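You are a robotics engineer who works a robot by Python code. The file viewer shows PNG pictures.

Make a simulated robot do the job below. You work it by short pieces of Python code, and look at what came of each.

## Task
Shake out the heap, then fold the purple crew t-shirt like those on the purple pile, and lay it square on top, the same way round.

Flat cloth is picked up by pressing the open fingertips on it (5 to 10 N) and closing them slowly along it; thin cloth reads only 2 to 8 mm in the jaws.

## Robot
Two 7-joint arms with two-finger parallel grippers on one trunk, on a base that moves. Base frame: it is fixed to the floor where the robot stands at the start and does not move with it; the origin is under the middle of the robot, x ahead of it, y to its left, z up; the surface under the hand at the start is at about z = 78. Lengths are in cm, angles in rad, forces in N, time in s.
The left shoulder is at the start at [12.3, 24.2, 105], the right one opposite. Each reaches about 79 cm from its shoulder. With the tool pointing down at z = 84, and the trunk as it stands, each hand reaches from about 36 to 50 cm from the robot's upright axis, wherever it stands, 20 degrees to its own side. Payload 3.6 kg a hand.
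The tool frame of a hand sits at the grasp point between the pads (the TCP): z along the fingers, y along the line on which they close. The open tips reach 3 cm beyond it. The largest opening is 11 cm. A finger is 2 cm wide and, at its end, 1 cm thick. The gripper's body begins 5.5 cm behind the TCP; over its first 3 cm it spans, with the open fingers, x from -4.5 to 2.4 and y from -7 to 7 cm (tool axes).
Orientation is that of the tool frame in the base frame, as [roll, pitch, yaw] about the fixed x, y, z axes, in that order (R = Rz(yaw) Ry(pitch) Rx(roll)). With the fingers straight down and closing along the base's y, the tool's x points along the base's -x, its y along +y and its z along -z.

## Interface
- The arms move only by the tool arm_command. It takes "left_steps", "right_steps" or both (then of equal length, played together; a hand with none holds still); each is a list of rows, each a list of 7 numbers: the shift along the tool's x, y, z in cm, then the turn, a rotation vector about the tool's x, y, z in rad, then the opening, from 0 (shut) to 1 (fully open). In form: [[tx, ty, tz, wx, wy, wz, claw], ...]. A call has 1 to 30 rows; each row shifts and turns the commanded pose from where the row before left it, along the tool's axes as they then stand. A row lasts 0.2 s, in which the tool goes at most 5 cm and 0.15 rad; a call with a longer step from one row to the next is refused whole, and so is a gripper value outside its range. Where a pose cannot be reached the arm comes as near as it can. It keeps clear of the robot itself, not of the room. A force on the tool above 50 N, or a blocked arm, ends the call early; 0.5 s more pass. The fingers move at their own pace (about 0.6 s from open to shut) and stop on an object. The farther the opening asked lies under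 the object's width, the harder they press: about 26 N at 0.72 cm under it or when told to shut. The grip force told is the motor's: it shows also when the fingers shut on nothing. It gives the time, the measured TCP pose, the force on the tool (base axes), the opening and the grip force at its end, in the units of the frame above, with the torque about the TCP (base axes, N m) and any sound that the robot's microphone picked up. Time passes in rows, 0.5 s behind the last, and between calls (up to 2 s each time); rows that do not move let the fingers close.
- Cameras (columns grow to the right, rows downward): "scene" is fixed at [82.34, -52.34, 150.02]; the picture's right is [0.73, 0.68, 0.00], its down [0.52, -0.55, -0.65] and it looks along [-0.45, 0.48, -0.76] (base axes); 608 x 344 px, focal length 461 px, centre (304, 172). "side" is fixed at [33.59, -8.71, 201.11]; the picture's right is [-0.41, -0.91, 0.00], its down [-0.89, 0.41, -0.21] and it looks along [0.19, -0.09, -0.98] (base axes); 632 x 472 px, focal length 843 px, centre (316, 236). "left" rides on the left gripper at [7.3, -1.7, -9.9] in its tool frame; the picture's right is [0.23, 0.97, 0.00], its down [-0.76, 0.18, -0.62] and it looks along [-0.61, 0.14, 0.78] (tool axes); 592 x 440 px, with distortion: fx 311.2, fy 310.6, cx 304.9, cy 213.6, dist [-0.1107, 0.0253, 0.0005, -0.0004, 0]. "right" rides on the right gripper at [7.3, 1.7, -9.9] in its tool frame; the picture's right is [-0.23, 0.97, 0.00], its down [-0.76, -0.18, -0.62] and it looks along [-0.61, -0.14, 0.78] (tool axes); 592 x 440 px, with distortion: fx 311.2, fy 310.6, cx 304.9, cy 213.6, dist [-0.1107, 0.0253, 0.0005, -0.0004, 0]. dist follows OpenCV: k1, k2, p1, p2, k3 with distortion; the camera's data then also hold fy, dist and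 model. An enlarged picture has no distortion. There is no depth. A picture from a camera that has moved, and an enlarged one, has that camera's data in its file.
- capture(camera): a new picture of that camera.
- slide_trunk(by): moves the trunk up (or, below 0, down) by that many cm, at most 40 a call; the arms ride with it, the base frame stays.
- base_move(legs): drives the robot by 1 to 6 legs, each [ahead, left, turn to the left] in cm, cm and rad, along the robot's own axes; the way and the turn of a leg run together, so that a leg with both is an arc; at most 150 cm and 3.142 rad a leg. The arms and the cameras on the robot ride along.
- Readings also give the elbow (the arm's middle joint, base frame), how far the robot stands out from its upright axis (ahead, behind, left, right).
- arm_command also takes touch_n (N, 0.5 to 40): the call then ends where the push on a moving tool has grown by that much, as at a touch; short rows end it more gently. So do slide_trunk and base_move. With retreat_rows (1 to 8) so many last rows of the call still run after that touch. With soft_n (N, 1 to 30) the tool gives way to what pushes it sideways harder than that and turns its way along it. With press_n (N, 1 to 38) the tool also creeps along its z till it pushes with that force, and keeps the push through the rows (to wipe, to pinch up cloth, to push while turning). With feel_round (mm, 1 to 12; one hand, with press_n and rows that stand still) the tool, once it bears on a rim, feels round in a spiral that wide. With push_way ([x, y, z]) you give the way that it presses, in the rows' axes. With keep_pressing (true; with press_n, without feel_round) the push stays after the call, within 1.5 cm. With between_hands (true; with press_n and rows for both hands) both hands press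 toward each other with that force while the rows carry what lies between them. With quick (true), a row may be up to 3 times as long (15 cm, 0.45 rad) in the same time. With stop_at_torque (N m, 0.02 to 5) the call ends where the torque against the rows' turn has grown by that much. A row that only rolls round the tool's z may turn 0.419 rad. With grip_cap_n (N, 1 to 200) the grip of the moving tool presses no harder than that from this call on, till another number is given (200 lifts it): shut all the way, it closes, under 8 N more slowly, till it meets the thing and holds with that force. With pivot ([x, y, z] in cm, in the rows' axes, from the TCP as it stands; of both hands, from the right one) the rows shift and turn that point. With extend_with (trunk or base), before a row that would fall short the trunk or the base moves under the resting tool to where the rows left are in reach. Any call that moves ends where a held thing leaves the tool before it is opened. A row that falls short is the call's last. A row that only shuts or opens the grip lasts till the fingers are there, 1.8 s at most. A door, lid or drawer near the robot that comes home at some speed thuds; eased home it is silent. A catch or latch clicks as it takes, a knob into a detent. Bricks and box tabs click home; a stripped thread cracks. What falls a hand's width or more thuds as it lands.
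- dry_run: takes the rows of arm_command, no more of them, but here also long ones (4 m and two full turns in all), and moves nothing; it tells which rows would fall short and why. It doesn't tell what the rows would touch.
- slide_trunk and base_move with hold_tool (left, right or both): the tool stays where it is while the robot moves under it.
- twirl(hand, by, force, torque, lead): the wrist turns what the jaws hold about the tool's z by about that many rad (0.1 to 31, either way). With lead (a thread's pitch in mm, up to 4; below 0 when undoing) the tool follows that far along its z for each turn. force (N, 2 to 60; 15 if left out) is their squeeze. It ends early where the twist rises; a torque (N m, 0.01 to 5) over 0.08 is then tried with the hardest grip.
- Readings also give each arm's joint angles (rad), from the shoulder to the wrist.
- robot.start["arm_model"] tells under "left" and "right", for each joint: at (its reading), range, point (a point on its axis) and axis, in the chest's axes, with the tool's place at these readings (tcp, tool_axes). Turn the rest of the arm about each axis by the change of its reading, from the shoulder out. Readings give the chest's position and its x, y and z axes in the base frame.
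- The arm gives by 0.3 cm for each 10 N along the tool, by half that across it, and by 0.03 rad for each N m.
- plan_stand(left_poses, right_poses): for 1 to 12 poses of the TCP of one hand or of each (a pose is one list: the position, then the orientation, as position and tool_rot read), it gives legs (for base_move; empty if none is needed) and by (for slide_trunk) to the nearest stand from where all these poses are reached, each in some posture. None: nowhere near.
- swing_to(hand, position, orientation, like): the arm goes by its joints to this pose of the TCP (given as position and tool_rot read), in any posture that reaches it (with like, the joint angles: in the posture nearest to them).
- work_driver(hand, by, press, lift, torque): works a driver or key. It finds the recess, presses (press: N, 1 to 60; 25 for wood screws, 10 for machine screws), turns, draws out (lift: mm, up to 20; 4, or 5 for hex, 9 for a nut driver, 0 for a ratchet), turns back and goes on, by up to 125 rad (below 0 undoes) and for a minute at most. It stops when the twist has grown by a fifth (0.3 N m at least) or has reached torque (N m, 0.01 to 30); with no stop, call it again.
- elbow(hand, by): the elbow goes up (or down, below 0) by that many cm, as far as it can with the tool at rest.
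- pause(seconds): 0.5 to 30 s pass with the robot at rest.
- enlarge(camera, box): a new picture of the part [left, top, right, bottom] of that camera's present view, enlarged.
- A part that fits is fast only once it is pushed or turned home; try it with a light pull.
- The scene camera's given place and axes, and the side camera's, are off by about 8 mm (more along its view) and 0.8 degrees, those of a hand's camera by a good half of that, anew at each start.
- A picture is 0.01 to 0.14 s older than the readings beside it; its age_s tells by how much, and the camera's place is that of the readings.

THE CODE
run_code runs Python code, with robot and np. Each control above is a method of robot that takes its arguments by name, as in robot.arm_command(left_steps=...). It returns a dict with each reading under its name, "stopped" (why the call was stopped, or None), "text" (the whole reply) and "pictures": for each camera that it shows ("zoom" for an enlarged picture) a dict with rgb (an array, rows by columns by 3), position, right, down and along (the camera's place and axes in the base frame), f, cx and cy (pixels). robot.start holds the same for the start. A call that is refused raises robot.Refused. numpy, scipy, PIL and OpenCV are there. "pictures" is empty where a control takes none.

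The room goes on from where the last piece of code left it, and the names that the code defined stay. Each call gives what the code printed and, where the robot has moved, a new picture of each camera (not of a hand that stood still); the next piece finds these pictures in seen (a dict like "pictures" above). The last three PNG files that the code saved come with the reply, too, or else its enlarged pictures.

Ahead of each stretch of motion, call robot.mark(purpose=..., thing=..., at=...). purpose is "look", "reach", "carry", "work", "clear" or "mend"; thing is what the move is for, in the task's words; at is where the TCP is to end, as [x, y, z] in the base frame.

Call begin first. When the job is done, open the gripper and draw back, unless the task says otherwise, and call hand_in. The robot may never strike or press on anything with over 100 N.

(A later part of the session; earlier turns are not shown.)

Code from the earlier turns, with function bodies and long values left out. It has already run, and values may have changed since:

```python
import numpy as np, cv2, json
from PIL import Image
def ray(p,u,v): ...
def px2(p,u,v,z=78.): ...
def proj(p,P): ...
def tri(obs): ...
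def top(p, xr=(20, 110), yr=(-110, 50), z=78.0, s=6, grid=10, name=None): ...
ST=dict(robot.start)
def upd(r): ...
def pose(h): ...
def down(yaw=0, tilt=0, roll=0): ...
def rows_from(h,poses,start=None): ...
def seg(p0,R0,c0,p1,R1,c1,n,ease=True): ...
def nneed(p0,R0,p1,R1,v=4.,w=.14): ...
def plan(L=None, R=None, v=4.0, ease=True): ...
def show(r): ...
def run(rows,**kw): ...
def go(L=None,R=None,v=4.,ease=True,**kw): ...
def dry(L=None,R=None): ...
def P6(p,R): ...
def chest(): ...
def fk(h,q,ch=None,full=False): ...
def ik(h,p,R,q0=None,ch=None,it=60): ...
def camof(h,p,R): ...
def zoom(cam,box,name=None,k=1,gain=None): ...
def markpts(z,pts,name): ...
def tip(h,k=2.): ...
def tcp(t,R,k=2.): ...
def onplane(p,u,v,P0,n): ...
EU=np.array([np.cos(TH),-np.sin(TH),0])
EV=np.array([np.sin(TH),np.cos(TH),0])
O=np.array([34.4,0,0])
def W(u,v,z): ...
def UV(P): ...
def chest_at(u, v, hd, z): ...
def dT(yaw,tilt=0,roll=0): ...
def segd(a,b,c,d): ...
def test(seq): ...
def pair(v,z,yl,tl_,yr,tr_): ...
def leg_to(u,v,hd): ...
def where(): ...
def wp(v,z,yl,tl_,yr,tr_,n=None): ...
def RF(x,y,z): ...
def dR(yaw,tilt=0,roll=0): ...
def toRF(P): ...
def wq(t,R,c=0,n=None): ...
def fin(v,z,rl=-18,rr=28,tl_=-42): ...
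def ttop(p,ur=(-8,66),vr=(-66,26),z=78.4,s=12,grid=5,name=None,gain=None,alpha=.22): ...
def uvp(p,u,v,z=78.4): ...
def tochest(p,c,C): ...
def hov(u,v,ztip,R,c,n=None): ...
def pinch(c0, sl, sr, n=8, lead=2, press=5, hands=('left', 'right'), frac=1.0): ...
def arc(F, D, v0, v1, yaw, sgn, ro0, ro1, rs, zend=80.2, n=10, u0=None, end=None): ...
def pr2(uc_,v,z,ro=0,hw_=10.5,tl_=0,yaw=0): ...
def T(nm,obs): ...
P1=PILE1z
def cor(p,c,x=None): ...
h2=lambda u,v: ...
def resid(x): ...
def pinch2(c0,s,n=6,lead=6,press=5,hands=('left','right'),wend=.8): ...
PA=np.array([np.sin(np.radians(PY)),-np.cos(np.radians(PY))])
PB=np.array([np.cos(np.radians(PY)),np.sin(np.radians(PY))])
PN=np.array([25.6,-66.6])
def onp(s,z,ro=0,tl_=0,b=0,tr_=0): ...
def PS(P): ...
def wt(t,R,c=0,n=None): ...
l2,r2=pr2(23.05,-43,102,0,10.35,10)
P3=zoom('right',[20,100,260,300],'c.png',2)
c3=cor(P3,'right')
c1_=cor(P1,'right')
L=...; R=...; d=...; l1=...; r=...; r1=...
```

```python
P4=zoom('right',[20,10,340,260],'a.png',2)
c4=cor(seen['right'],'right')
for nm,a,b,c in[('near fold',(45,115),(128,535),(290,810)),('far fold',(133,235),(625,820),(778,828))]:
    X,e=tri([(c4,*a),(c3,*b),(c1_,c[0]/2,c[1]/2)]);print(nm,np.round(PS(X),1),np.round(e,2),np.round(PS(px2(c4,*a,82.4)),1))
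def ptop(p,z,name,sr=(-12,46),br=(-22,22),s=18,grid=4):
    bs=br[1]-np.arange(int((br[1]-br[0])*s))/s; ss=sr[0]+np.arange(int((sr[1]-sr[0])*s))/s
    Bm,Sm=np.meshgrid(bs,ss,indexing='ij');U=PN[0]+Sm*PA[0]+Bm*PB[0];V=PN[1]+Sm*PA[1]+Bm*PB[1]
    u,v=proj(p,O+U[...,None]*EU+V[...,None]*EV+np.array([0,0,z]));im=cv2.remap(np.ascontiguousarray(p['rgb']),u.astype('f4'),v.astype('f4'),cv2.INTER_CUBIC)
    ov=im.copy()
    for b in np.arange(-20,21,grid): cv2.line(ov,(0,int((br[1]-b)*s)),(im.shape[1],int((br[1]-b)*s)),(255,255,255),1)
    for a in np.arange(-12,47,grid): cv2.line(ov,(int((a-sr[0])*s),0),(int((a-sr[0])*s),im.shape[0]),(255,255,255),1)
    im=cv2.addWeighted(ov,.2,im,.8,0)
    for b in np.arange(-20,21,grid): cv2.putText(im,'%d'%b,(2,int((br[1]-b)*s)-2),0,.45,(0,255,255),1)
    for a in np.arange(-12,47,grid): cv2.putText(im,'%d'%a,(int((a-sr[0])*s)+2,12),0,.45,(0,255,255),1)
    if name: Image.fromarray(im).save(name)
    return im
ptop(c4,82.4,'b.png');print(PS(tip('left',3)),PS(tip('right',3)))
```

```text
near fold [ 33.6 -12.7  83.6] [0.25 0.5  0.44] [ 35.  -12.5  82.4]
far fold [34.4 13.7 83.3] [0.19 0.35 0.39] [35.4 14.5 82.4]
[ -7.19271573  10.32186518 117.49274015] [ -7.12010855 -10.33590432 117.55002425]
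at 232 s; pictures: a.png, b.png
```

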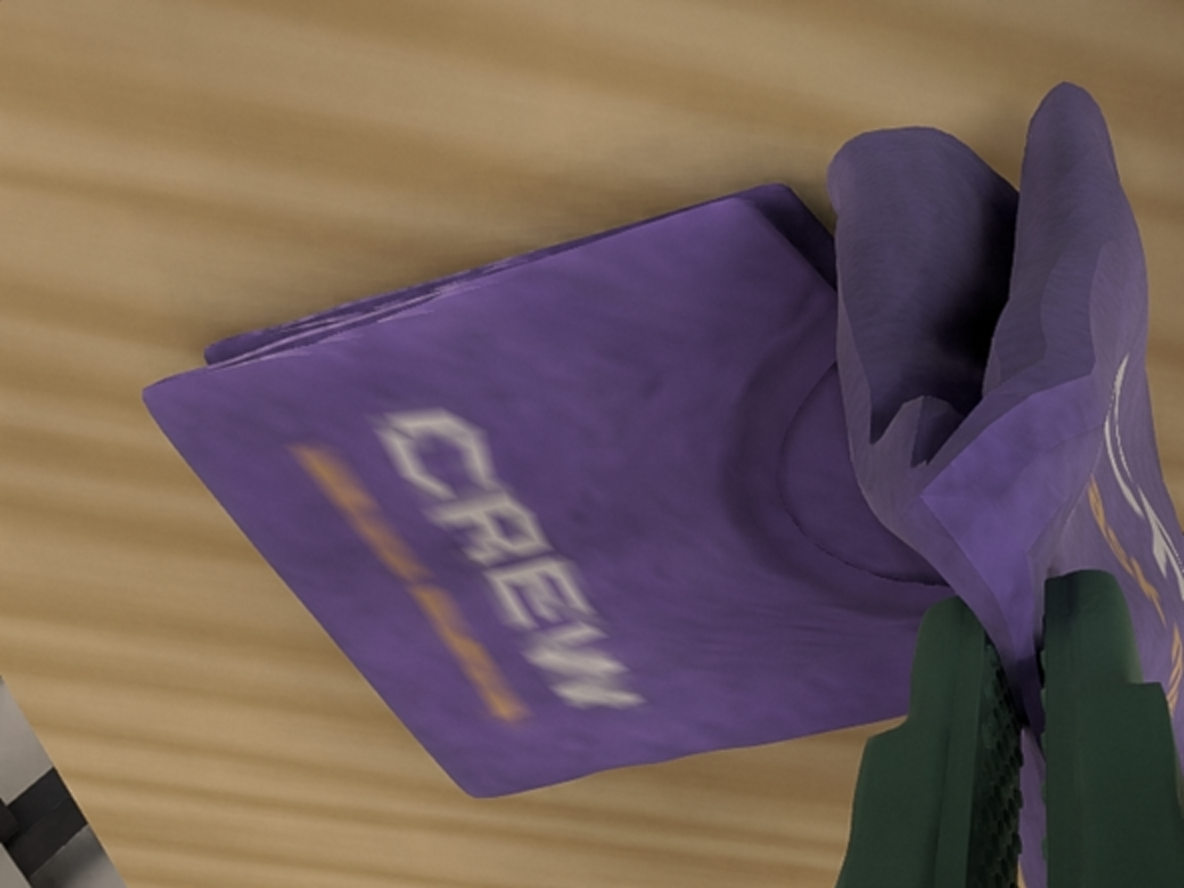

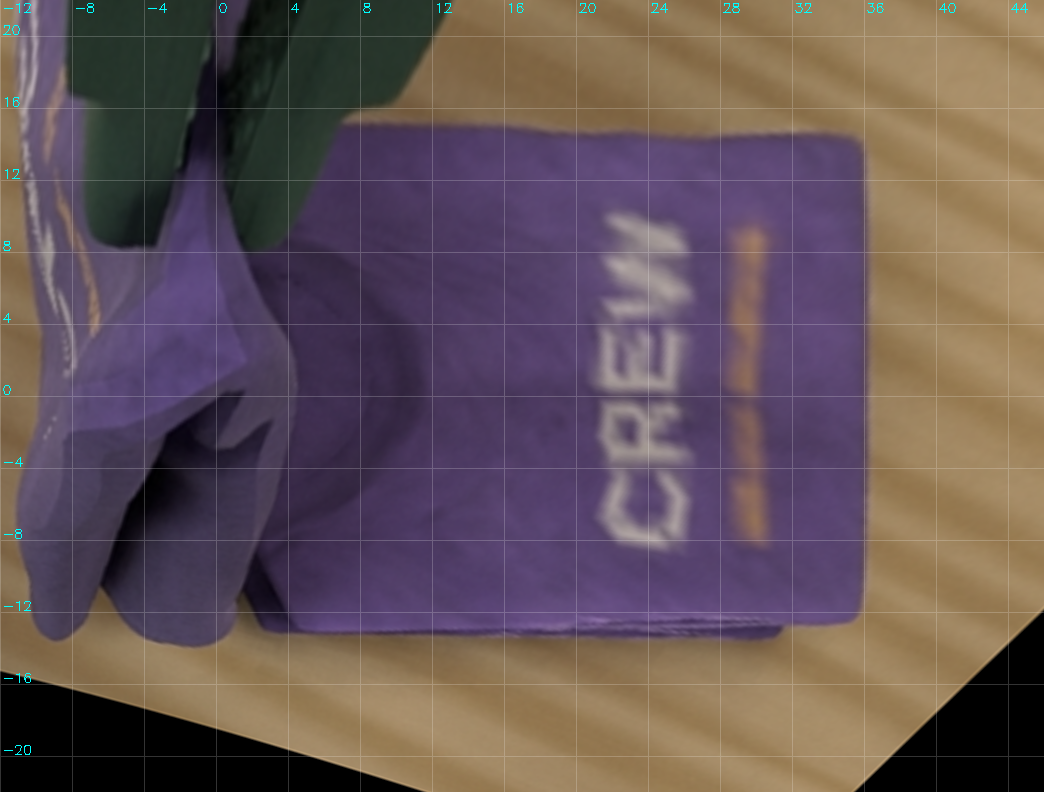

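```python
BB=.6
ws=[(onp(-3.5,112.6,5,10,BB),3),(onp(2,109,9,12,BB),3),(onp(15,98.5,14,20,BB),7)]
L=[wt(*w[0],0,n) for w,n in ws];R=[wt(*w[1],0,n) for w,n in ws]
d=dry(L,R)
if 'every row' in d['text']:
    r=go(L,R,ease=False);where()
```

```text
left hand would fall short: row 3 (row 3: the arm is stretched; short by 4.0 cm and 0.035 rad; the last pose is in reach with the trunk moved by -25.0 cm; with extend_with the robot looks for a place from which the rows are in reach)
at 232 s; pictures: scene, side
```

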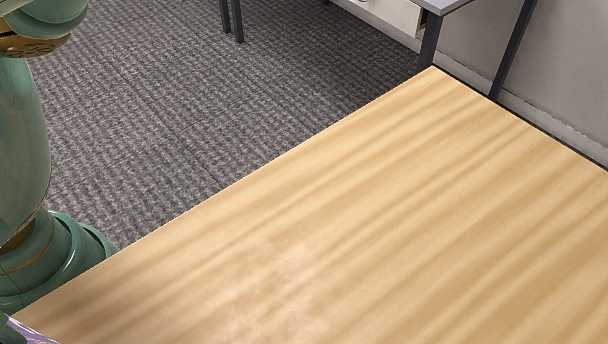

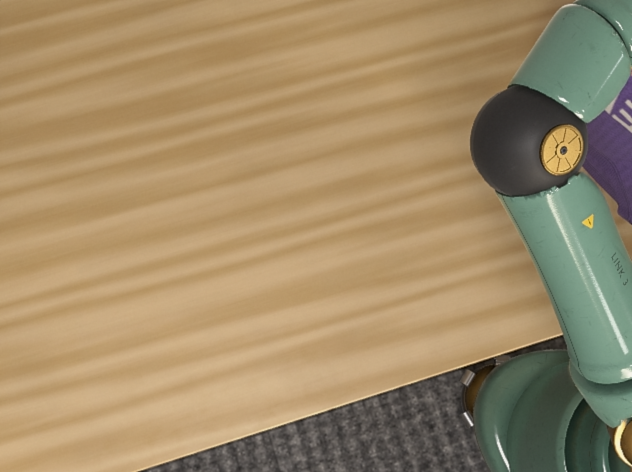

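```python
ws=[(onp(-3.5,112.6,5,10,BB),3),(onp(2,109,8,14,BB),3),(onp(11,101.7,10,20,BB),5)]
L=[wt(*w[0],0,n) for w,n in ws];R=[wt(*w[1],0,n) for w,n in ws]
d=dry(L,R)
if 'every row' in d['text']:
    r=go(L,R,ease=False);where()
for s3 in[(-22.5,-78,-27,106),(-22.5,-80,-25,106)]:
    test([(s3,*onp(11,101.7,10,20,BB)),(s3,*onp(32.6,85,22,20,BB)),(s3,*onp(37,90,12,22,BB))])
```

```text
every row is in reach
t=235.3 stop=None
 left p=[64.59, -77.67, 104.54] rot=[2.96, 0.349, -2.918] F=[-0.8, 0.1, -0.7] w=0.76 g=17.2 q=[1.927, -0.079, -2.094, 0.709, 2.346, -1.857, 2.035]
 right p=[45.58, -83.01, 104.65] rot=[2.967, -0.002, -2.861] F=[0.6, -0.3, -0.3] w=0.65 g=16.2 q=[1.688, 0.307, -1.433, 1.464, 2.363, -2.002, 1.079]
 base [3.18, -57.43, -0.473] chest [7.55, -59.56, 120.15] trunk [-31.5, 44.8]
 left joints allow a turn about the tool's z of: [5.236, -1.047]
 right joints allow a turn about the tool's z of: [2.443, -4.538]
stand u,v,hd [-24.  -60.8] -20.1 tips [ 39.9 -72.9 102.7] [ 21.  -80.7 102.7]
(-22.5, -78, -27, 106)  | l [ 2.7  0.8 -2.2  1.8  2.5 -2.1  2.3] e=0.0 0.00 | r [ 2.2 -0.3 -1.4  1.2  2.7 -2.1  1.4] e=0.0 0.00 gap 14
(-22.5, -78, -27, 106)  | l [ 1.9 -0.2 -2.2  0.2  2.4 -2.1  1.8] e=0.2 0.01 | r [ 1.7  0.  -1.3  1.   2.4 -2.1  0.8] e=0.0 0.00 gap 12
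(-22.5, -78, -27, 106)  | l [ 1.9 -0.1 -1.2  0.3  1.5 -2.2  1.9] e=0.7 0.04 | r [ 1.8  0.  -1.3  1.   2.4 -2.2  0.8] e=0.0 0.00 gap 12
(-22.5, -80, -25, 106)  | l [ 2.7  0.8 -2.2  1.8  2.5 -2.1  2.3] e=0.0 0.00 | r [ 2.2 -0.3 -1.4  1.2  2.7 -2.1  1.4] e=0.0 0.00 gap 14
(-22.5, -80, -25, 106)  | l [ 1.9 -0.1 -2.1  0.3  2.4 -2.1  1.9] e=0.0 0.00 | r [ 1.7  0.1 -1.3  1.1  2.4 -2.   0.9] e=0.0 0.00 gap 12
(-22.5, -80, -25, 106)  | l [ 2.  -0.1 -1.8  0.3  2.1 -2.   1.9] e=0.5 0.01 | r [ 1.8  0.1 -1.3  1.   2.4 -2.2  0.9] e=0.0 0.00 gap 12
at 236 s; pictures: scene, right, left, side
```

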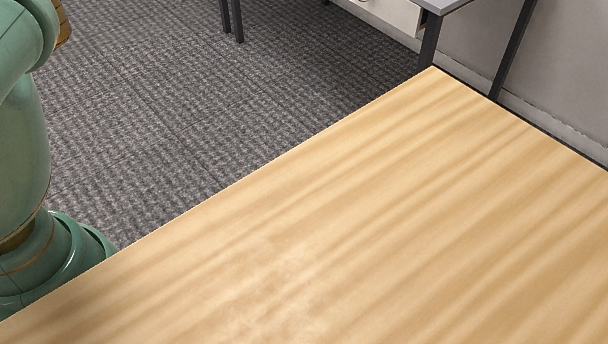

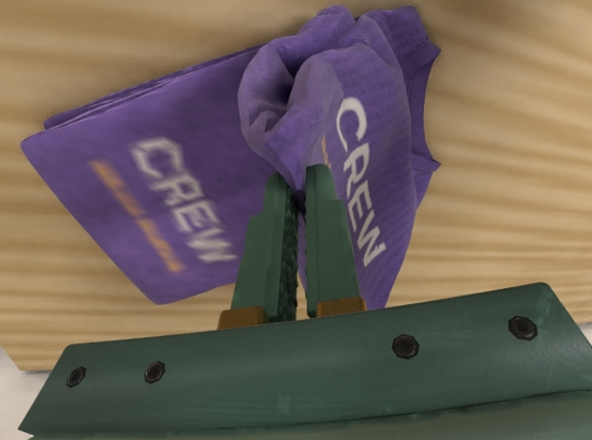

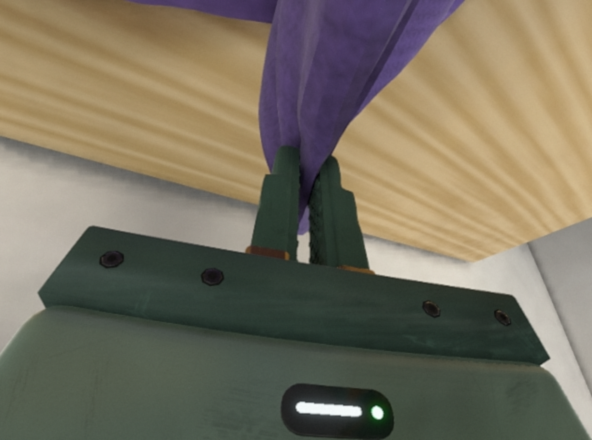

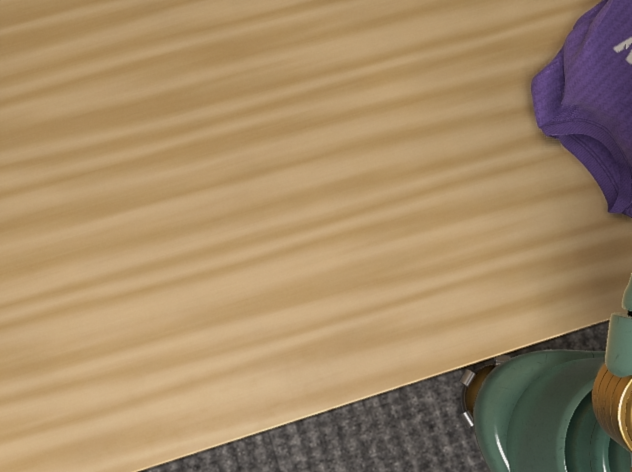

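```python
A=zoom('right',[220,0,460,220],'a.png',2,2.5)
B=zoom('side',[515,0,632,230],'b.png',2,2.5)
ptop(cor(seen['right'],'right'),82.4,'c.png')
```

```text
at 236 s; pictures: a.png, b.png, c.png
```

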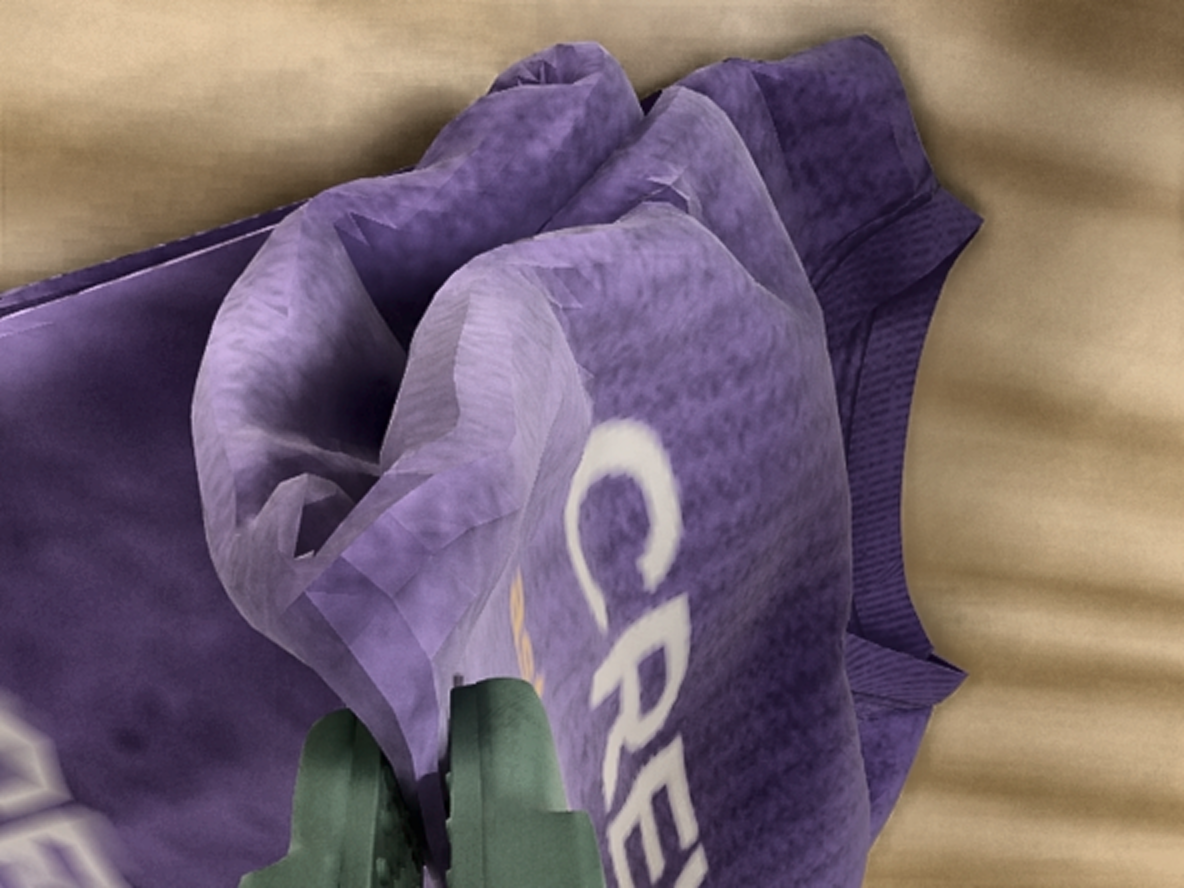

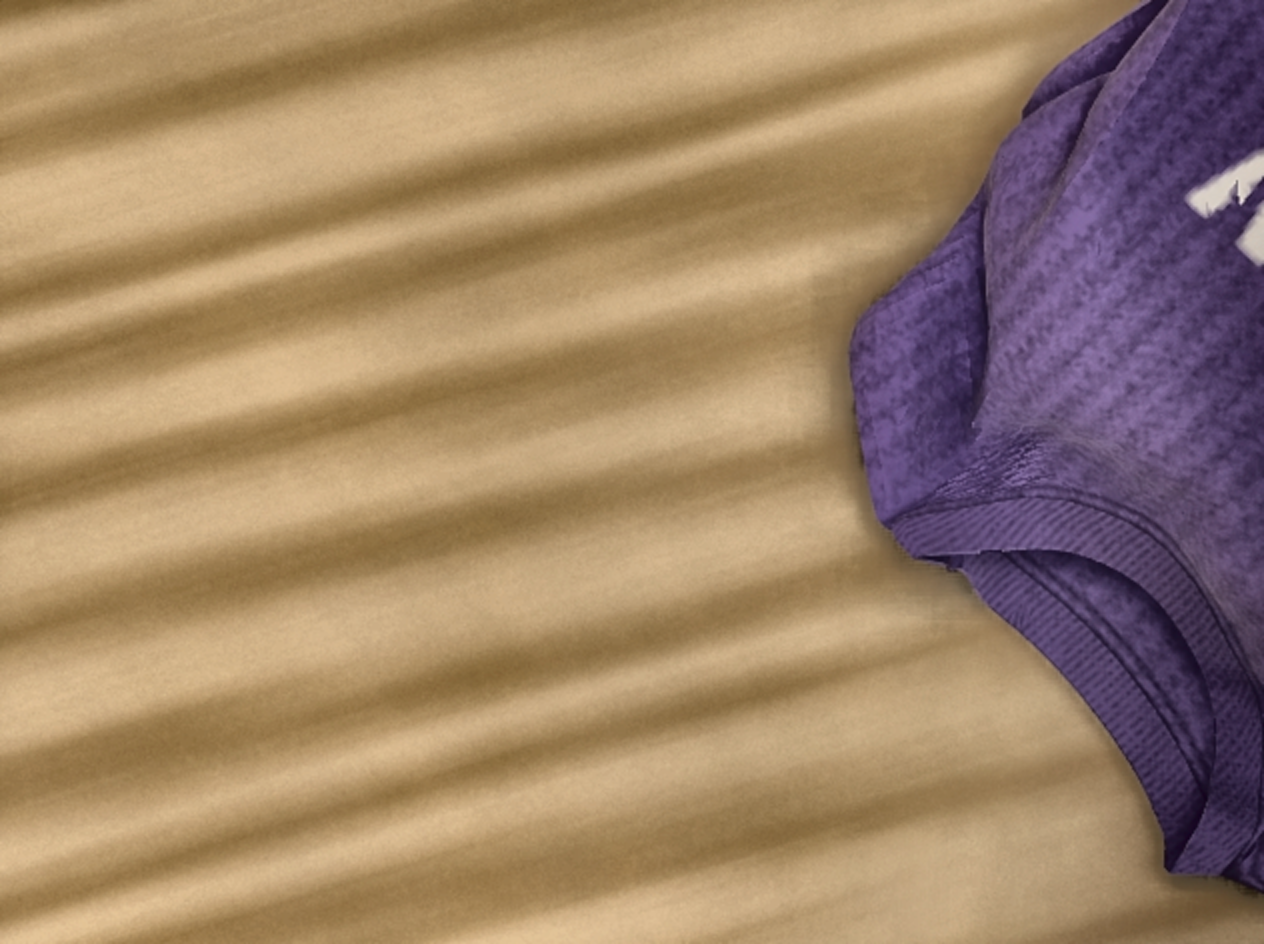

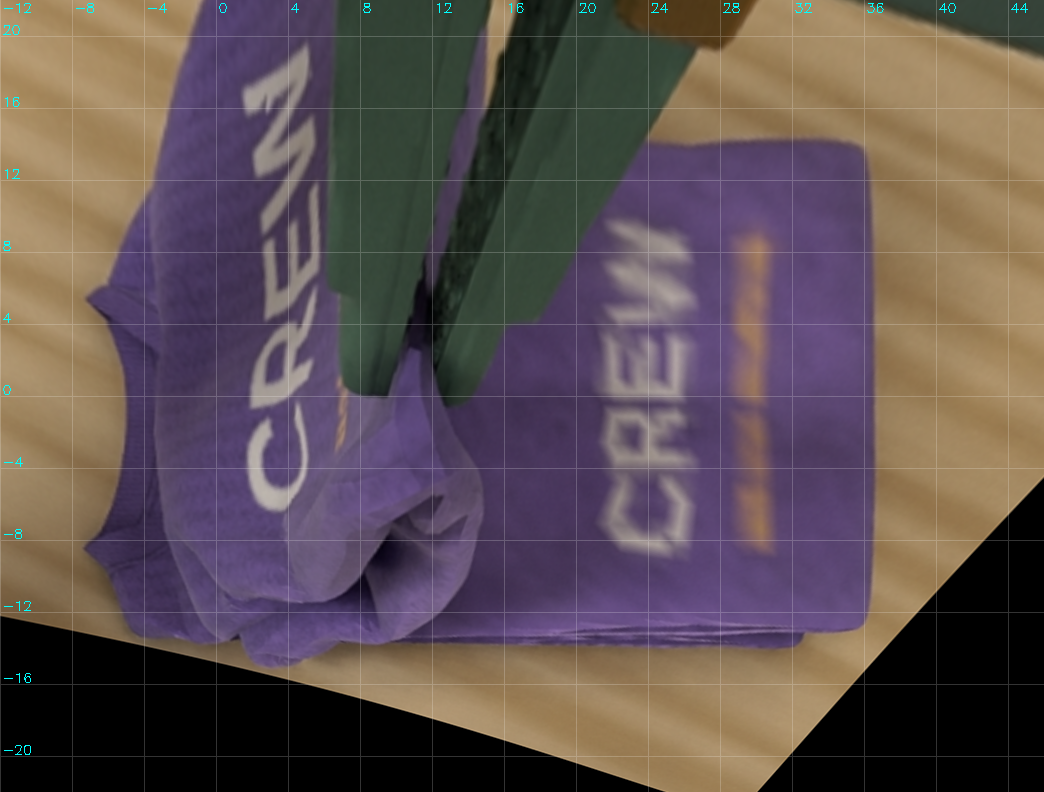

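```python
r=upd(robot.base_move(legs=[leg_to(-22.7,-79,-26)],hold_tool='both'));show(r);where()
if not r['stopped']:
    r=upd(robot.slide_trunk(by=-14,hold_tool='both'));show(r);where()
ws=[(onp(21,92.5,16,18,BB),5),(onp(30,86,20,20,BB),6)]
L=[wt(*w[0],0,n) for w,n in ws];R=[wt(*w[1],0,n) for w,n in ws]
d=dry(L,R)
w=onp(32.8,85,20,22,BB);d=dry([wt(*w[0])],[wt(*w[1])])
```

```text
t=240.1 stop=None
 left p=[64.76, -77.41, 104.52] rot=[2.955, 0.344, -2.925] F=[-0.8, 0.1, -0.8] w=0.76 g=17.6 q=[2.231, 0.689, -2.264, 1.669, 2.136, -1.71, 2.203]
 right p=[45.78, -82.7, 104.58] rot=[2.962, 0.0, -2.861] F=[0.6, -0.1, -0.3] w=0.65 g=16.3 q=[1.717, -0.274, -1.463, 1.162, 2.306, -1.915, 1.203]
 base [2.49, -75.03, -0.578] chest [6.64, -77.87, 120.12] trunk [-31.4, 44.9]
stand u,v,hd [-22.6 -78.3] -26.2 tips [ 40.  -72.6 102.7] [ 21.2 -80.4 102.6]
t=243.1 stop=None
 left p=[64.65, -77.35, 104.66] rot=[2.953, 0.347, -2.925] F=[-0.7, 0.2, -0.7] w=0.76 g=17.4 q=[2.756, 0.733, -2.258, 1.765, 2.522, -2.039, 2.281]
 right p=[45.73, -82.59, 104.67] rot=[2.966, -0.002, -2.861] F=[0.7, 0.0, -0.2] w=0.65 g=16.6 q=[2.196, -0.29, -1.328, 1.187, 2.683, -2.105, 1.436]
 base [2.49, -75.03, -0.578] chest [11.09, -80.74, 105.97] trunk [-17.4, 58.9]
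stand u,v,hd [-22.6 -78.3] -26.2 tips [ 39.9 -72.5 102.8] [ 21.1 -80.3 102.7]
every row is in reach
every row is in reach
at 244 s; pictures: scene, right, side
```

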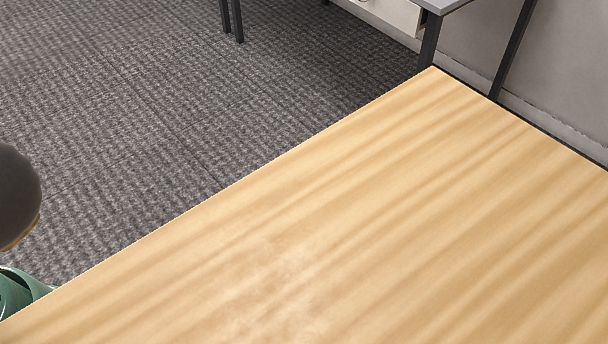

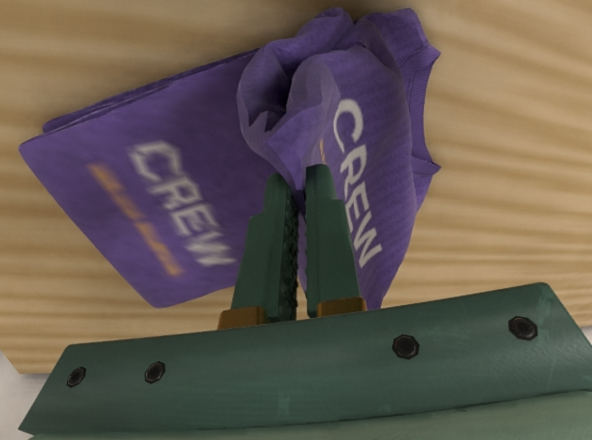

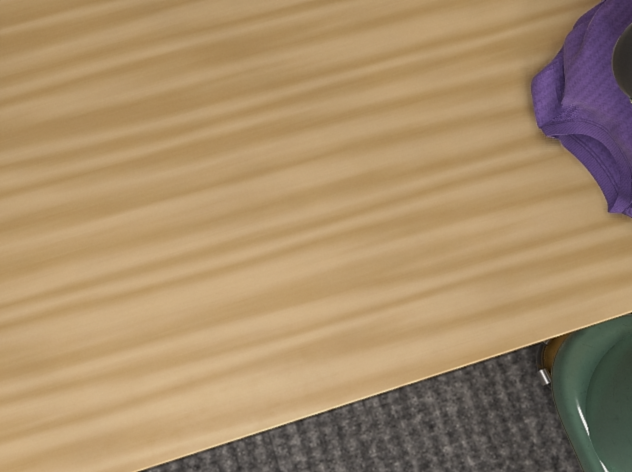

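```python
ws=[(onp(21,93.5,16,18,BB),6),(onp(29.5,86.8,20,20,BB),6)]
L=[wt(*w[0],0,n) for w,n in ws];R=[wt(*w[1],0,n) for w,n in ws]
r=go(L,R,ease=False);print(PS(tip('left',3)),PS(tip('right',3)))
B=zoom('side',[515,0,632,230],'b.png',1.5,2.5)
ptop(cor(B,'side'),83,'c.png',sr=(-12,20))
```

```text
t=246.5 stop=None
 left p=[69.85, -95.75, 89.32] rot=[2.768, 0.325, -2.984] F=[-0.3, 0.7, -0.8] w=0.76 g=17.5 q=[2.056, 0.091, -2.087, 0.791, 2.382, -2.066, 2.108]
 right p=[50.96, -101.29, 89.5] rot=[2.787, 0.002, -2.855] F=[0.3, 0.3, 0.4] w=0.65 g=16.7 q=[1.738, 0.056, -1.302, 1.147, 2.398, -2.068, 0.941]
 base [2.49, -75.03, -0.578] chest [11.09, -80.71, 106.11] trunk [-17.4, 58.9]
 left joints allow a turn about the tool's z of: [5.411, -1.047]
 right joints allow a turn about the tool's z of: [2.443, -4.363]
[29.57045331 10.97925518 86.67314849] [29.53769429 -9.72621093 86.68664162]
at 247 s; pictures: scene, right, left, side, b.png, c.png
```

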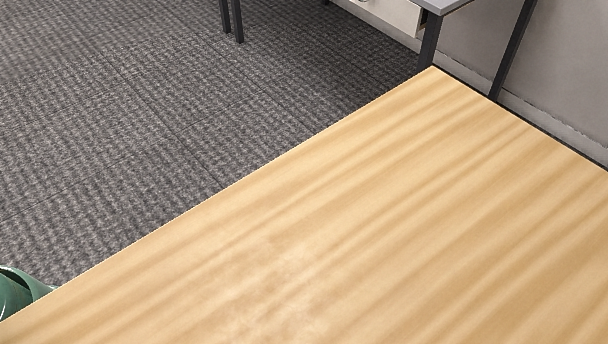

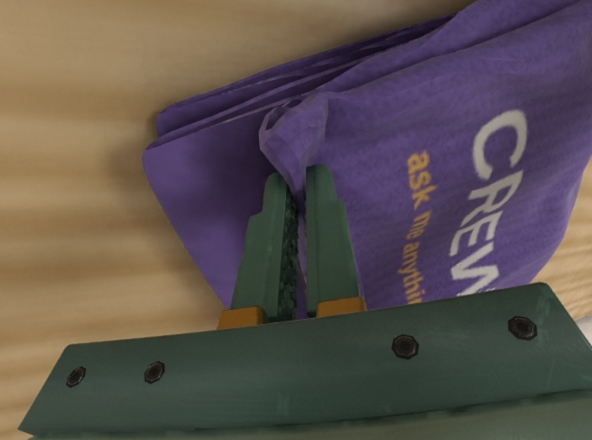

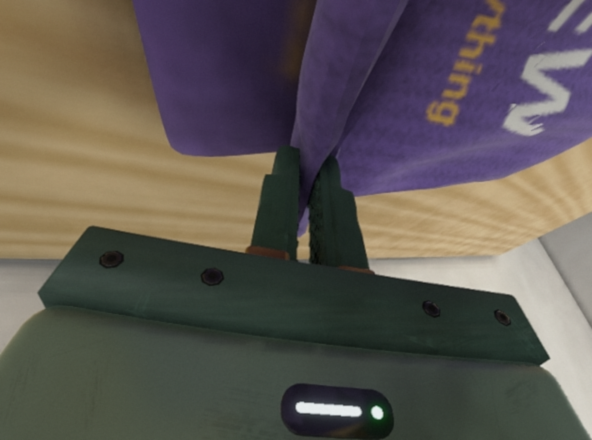

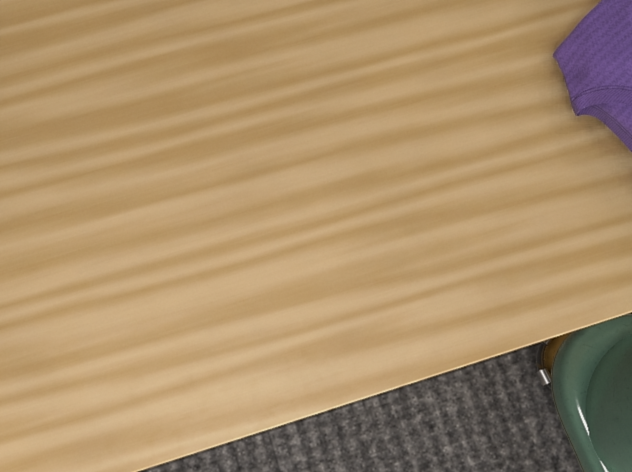

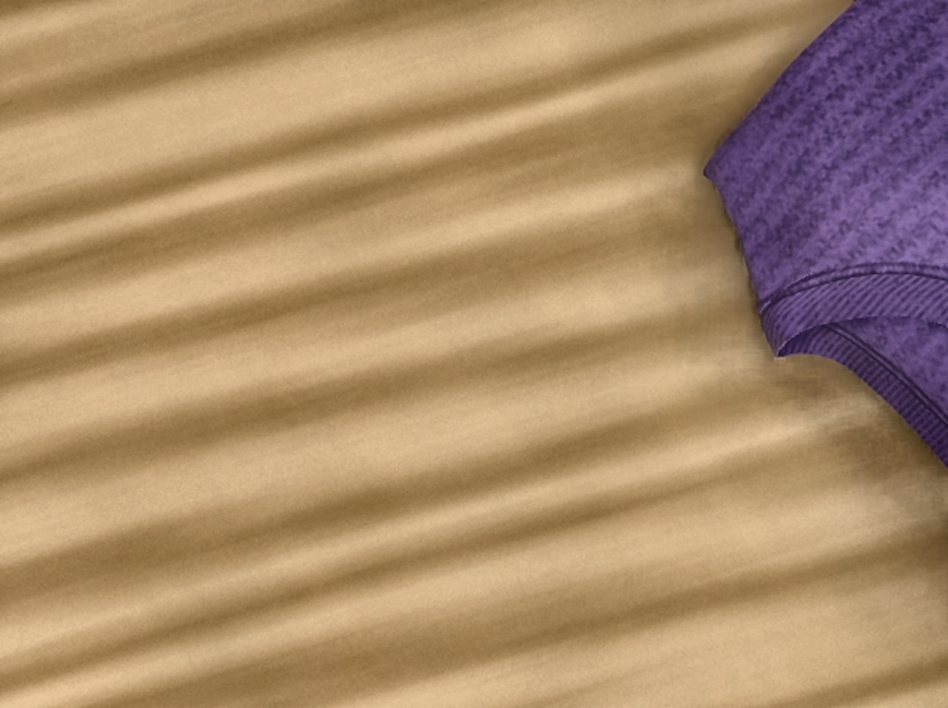

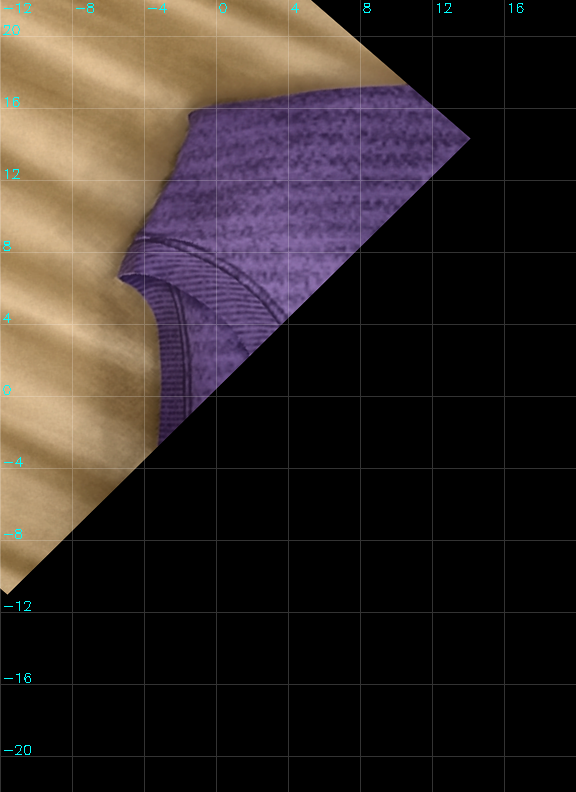

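```python
LY=dict(seen)
a=ptop(cor(seen['right'],'right'),82.4,None,br=(-20,6));b=ptop(cor(seen['right'],'right'),84.5,None,br=(-20,6))
Image.fromarray(np.vstack([a,b])).save('a.png')
a=ptop(cor(seen['left'],'left'),82.4,None,br=(-2,24));b=ptop(cor(seen['left'],'left'),84.5,None,br=(-2,24))
Image.fromarray(np.vstack([a,b])).save('b.png')
A=zoom('right',[130,0,592,300],'c.png',2,2)
```

```text
at 248 s; pictures: a.png, b.png, c.png
```

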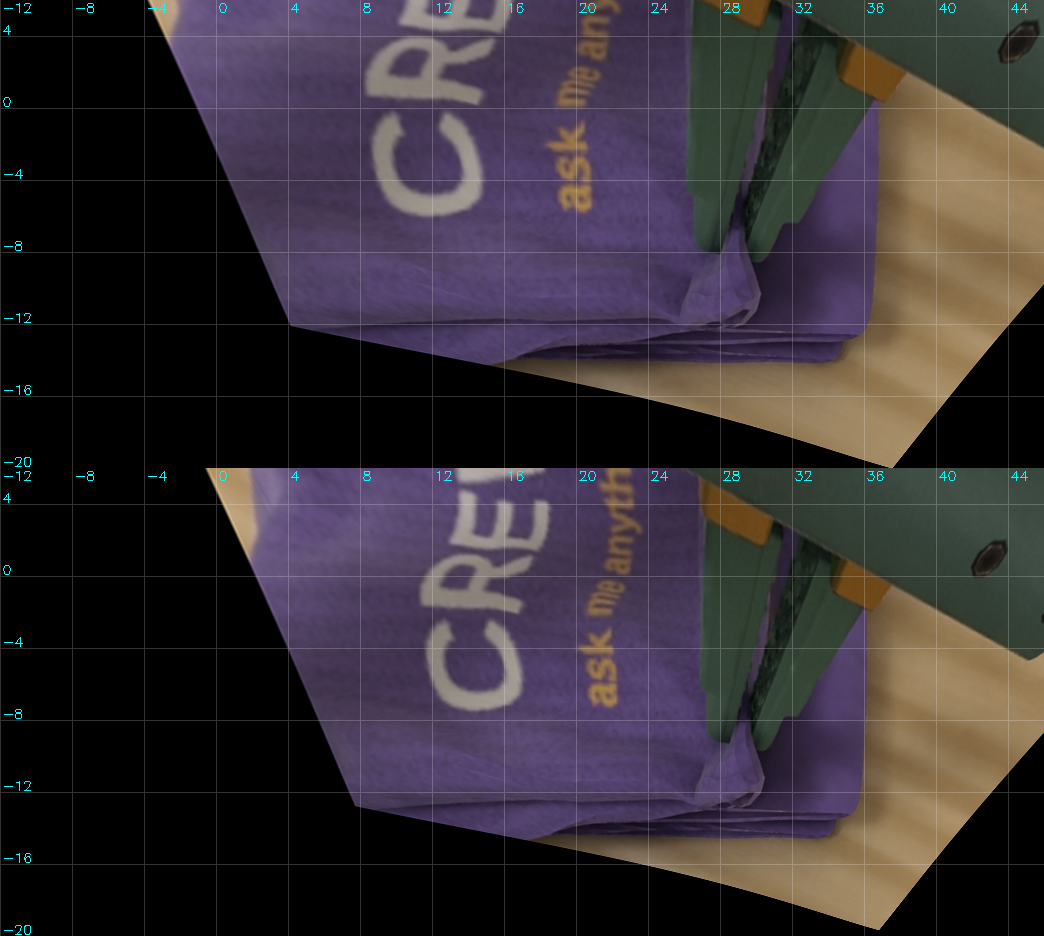

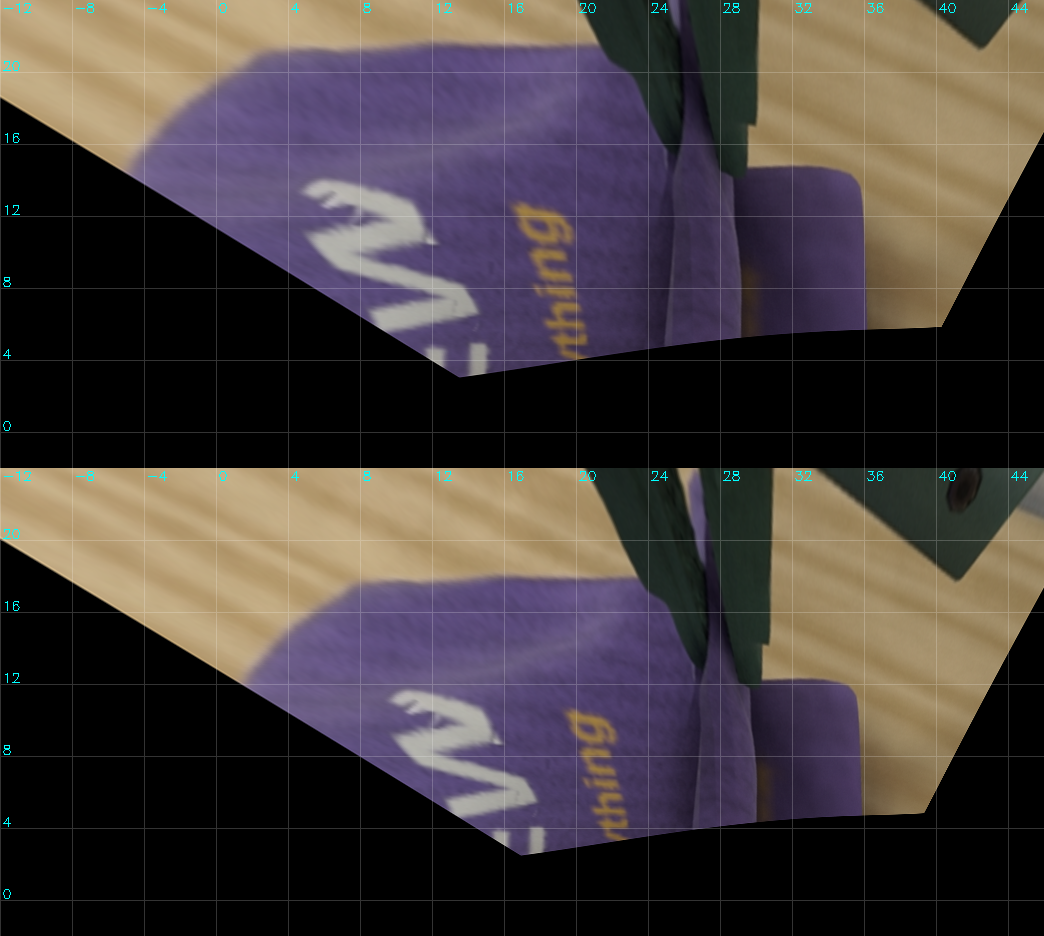

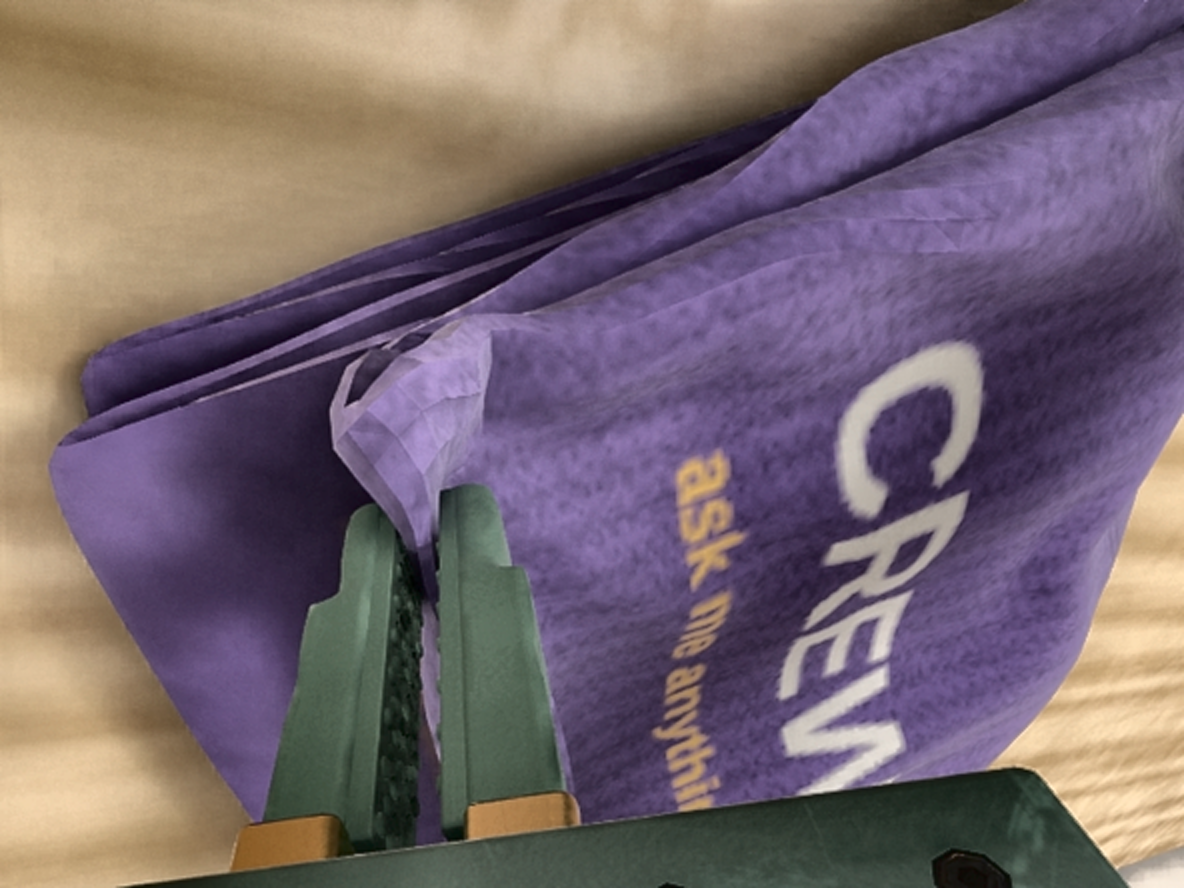

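```python
w=onp(33.6,85.0,22,23,0.1)
L=[wt(*w[0],0,6)];R=[wt(*w[1],0,6)]
d=dry(L,R)
if 'every row' in d['text']:
    r=go(L,R);print(PS(tip('left',3)),PS(tip('right',3)))
    B=zoom('side',[515,0,632,230],'b.png',1.5,2.5)
    ptop(cor(B,'side'),83,'c.png',sr=(-12,20))
```

```text
left hand would fall short: row 1 (row 1: the arm is stretched; short by 0.9 cm and 0.017 rad; the last pose is in reach with the trunk moved by -15.0 cm; with extend_with the robot looks for a place from which the rows are in reach)
at 248 s; pictures: scene, side
```

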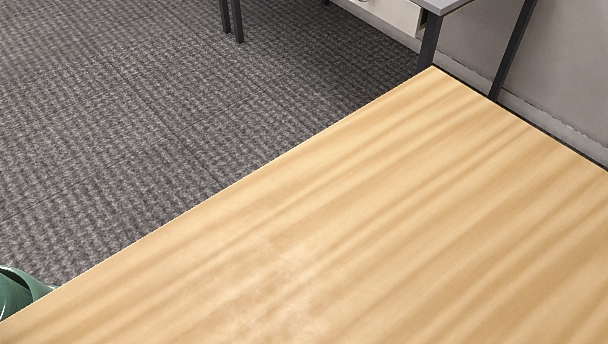

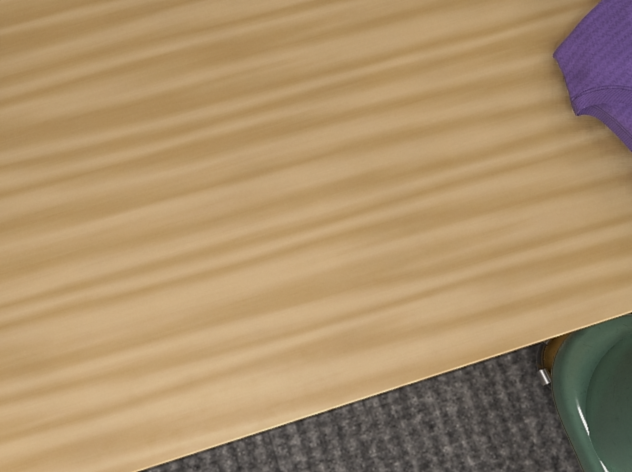

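```python
r=upd(robot.base_move(legs=[leg_to(-22.6,-87,-26.2)],hold_tool='both'));show(r);where()
w=onp(33.6,85.0,25,18,0.1)
L=[wt(*w[0],0,6)];R=[wt(*w[1],0,6)]
d=dry(L,R)
if 'every row' in d['text']:
    r=go(L,R);print(PS(tip('left',3)),PS(tip('right',3)))
    B=zoom('side',[515,0,632,230],'b.png',1.5,2.5)
    ptop(cor(B,'side'),83,'c.png',sr=(-12,20))
```

```text
t=250.1 stop=None
 left p=[69.95, -95.54, 89.32] rot=[2.771, 0.325, -2.984] F=[-0.8, 0.8, -0.6] w=0.76 g=16.9 q=[2.164, 0.4, -2.121, 1.225, 2.295, -1.988, 2.176]
 right p=[51.03, -101.04, 89.53] rot=[2.791, 0.004, -2.857] F=[0.4, 0.3, 0.5] w=0.65 g=16.8 q=[1.738, -0.136, -1.306, 1.084, 2.33, -2.009, 1.028]
 base [1.46, -83.6, -0.576] chest [10.09, -89.17, 106.08] trunk [-17.4, 58.9]
stand u,v,hd [-22.6 -87. ] -26.0 tips [ 47.2 -89.7  87.6] [ 28.5 -97.6  87.7]
every row is in reach
t=251.7 stop=None
 left p=[70.49, -99.91, 87.72] rot=[2.681, 0.285, -2.998] F=[-0.4, 2.8, 3.6] w=0.78 g=18.0 q=[2.032, 0.164, -2.114, 0.813, 2.395, -2.11, 2.07]
 right p=[51.66, -105.52, 87.75] rot=[2.704, 0.0, -2.855] F=[0.3, 1.7, 2.2] w=0.68 g=17.4 q=[1.684, -0.075, -1.262, 0.995, 2.365, -2.039, 0.892]
 base [1.46, -83.59, -0.575] chest [10.04, -89.15, 106.09] trunk [-17.4, 58.9]
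 left joints allow a turn about the tool's z of: [5.411, -1.047]
 right joints allow a turn about the tool's z of: [2.443, -4.363]
[33.50258902 10.34187722 85.14103627] [ 33.56499948 -10.24376161  85.03267673]
at 253 s; pictures: scene, right, left, side, b.png, c.png
```

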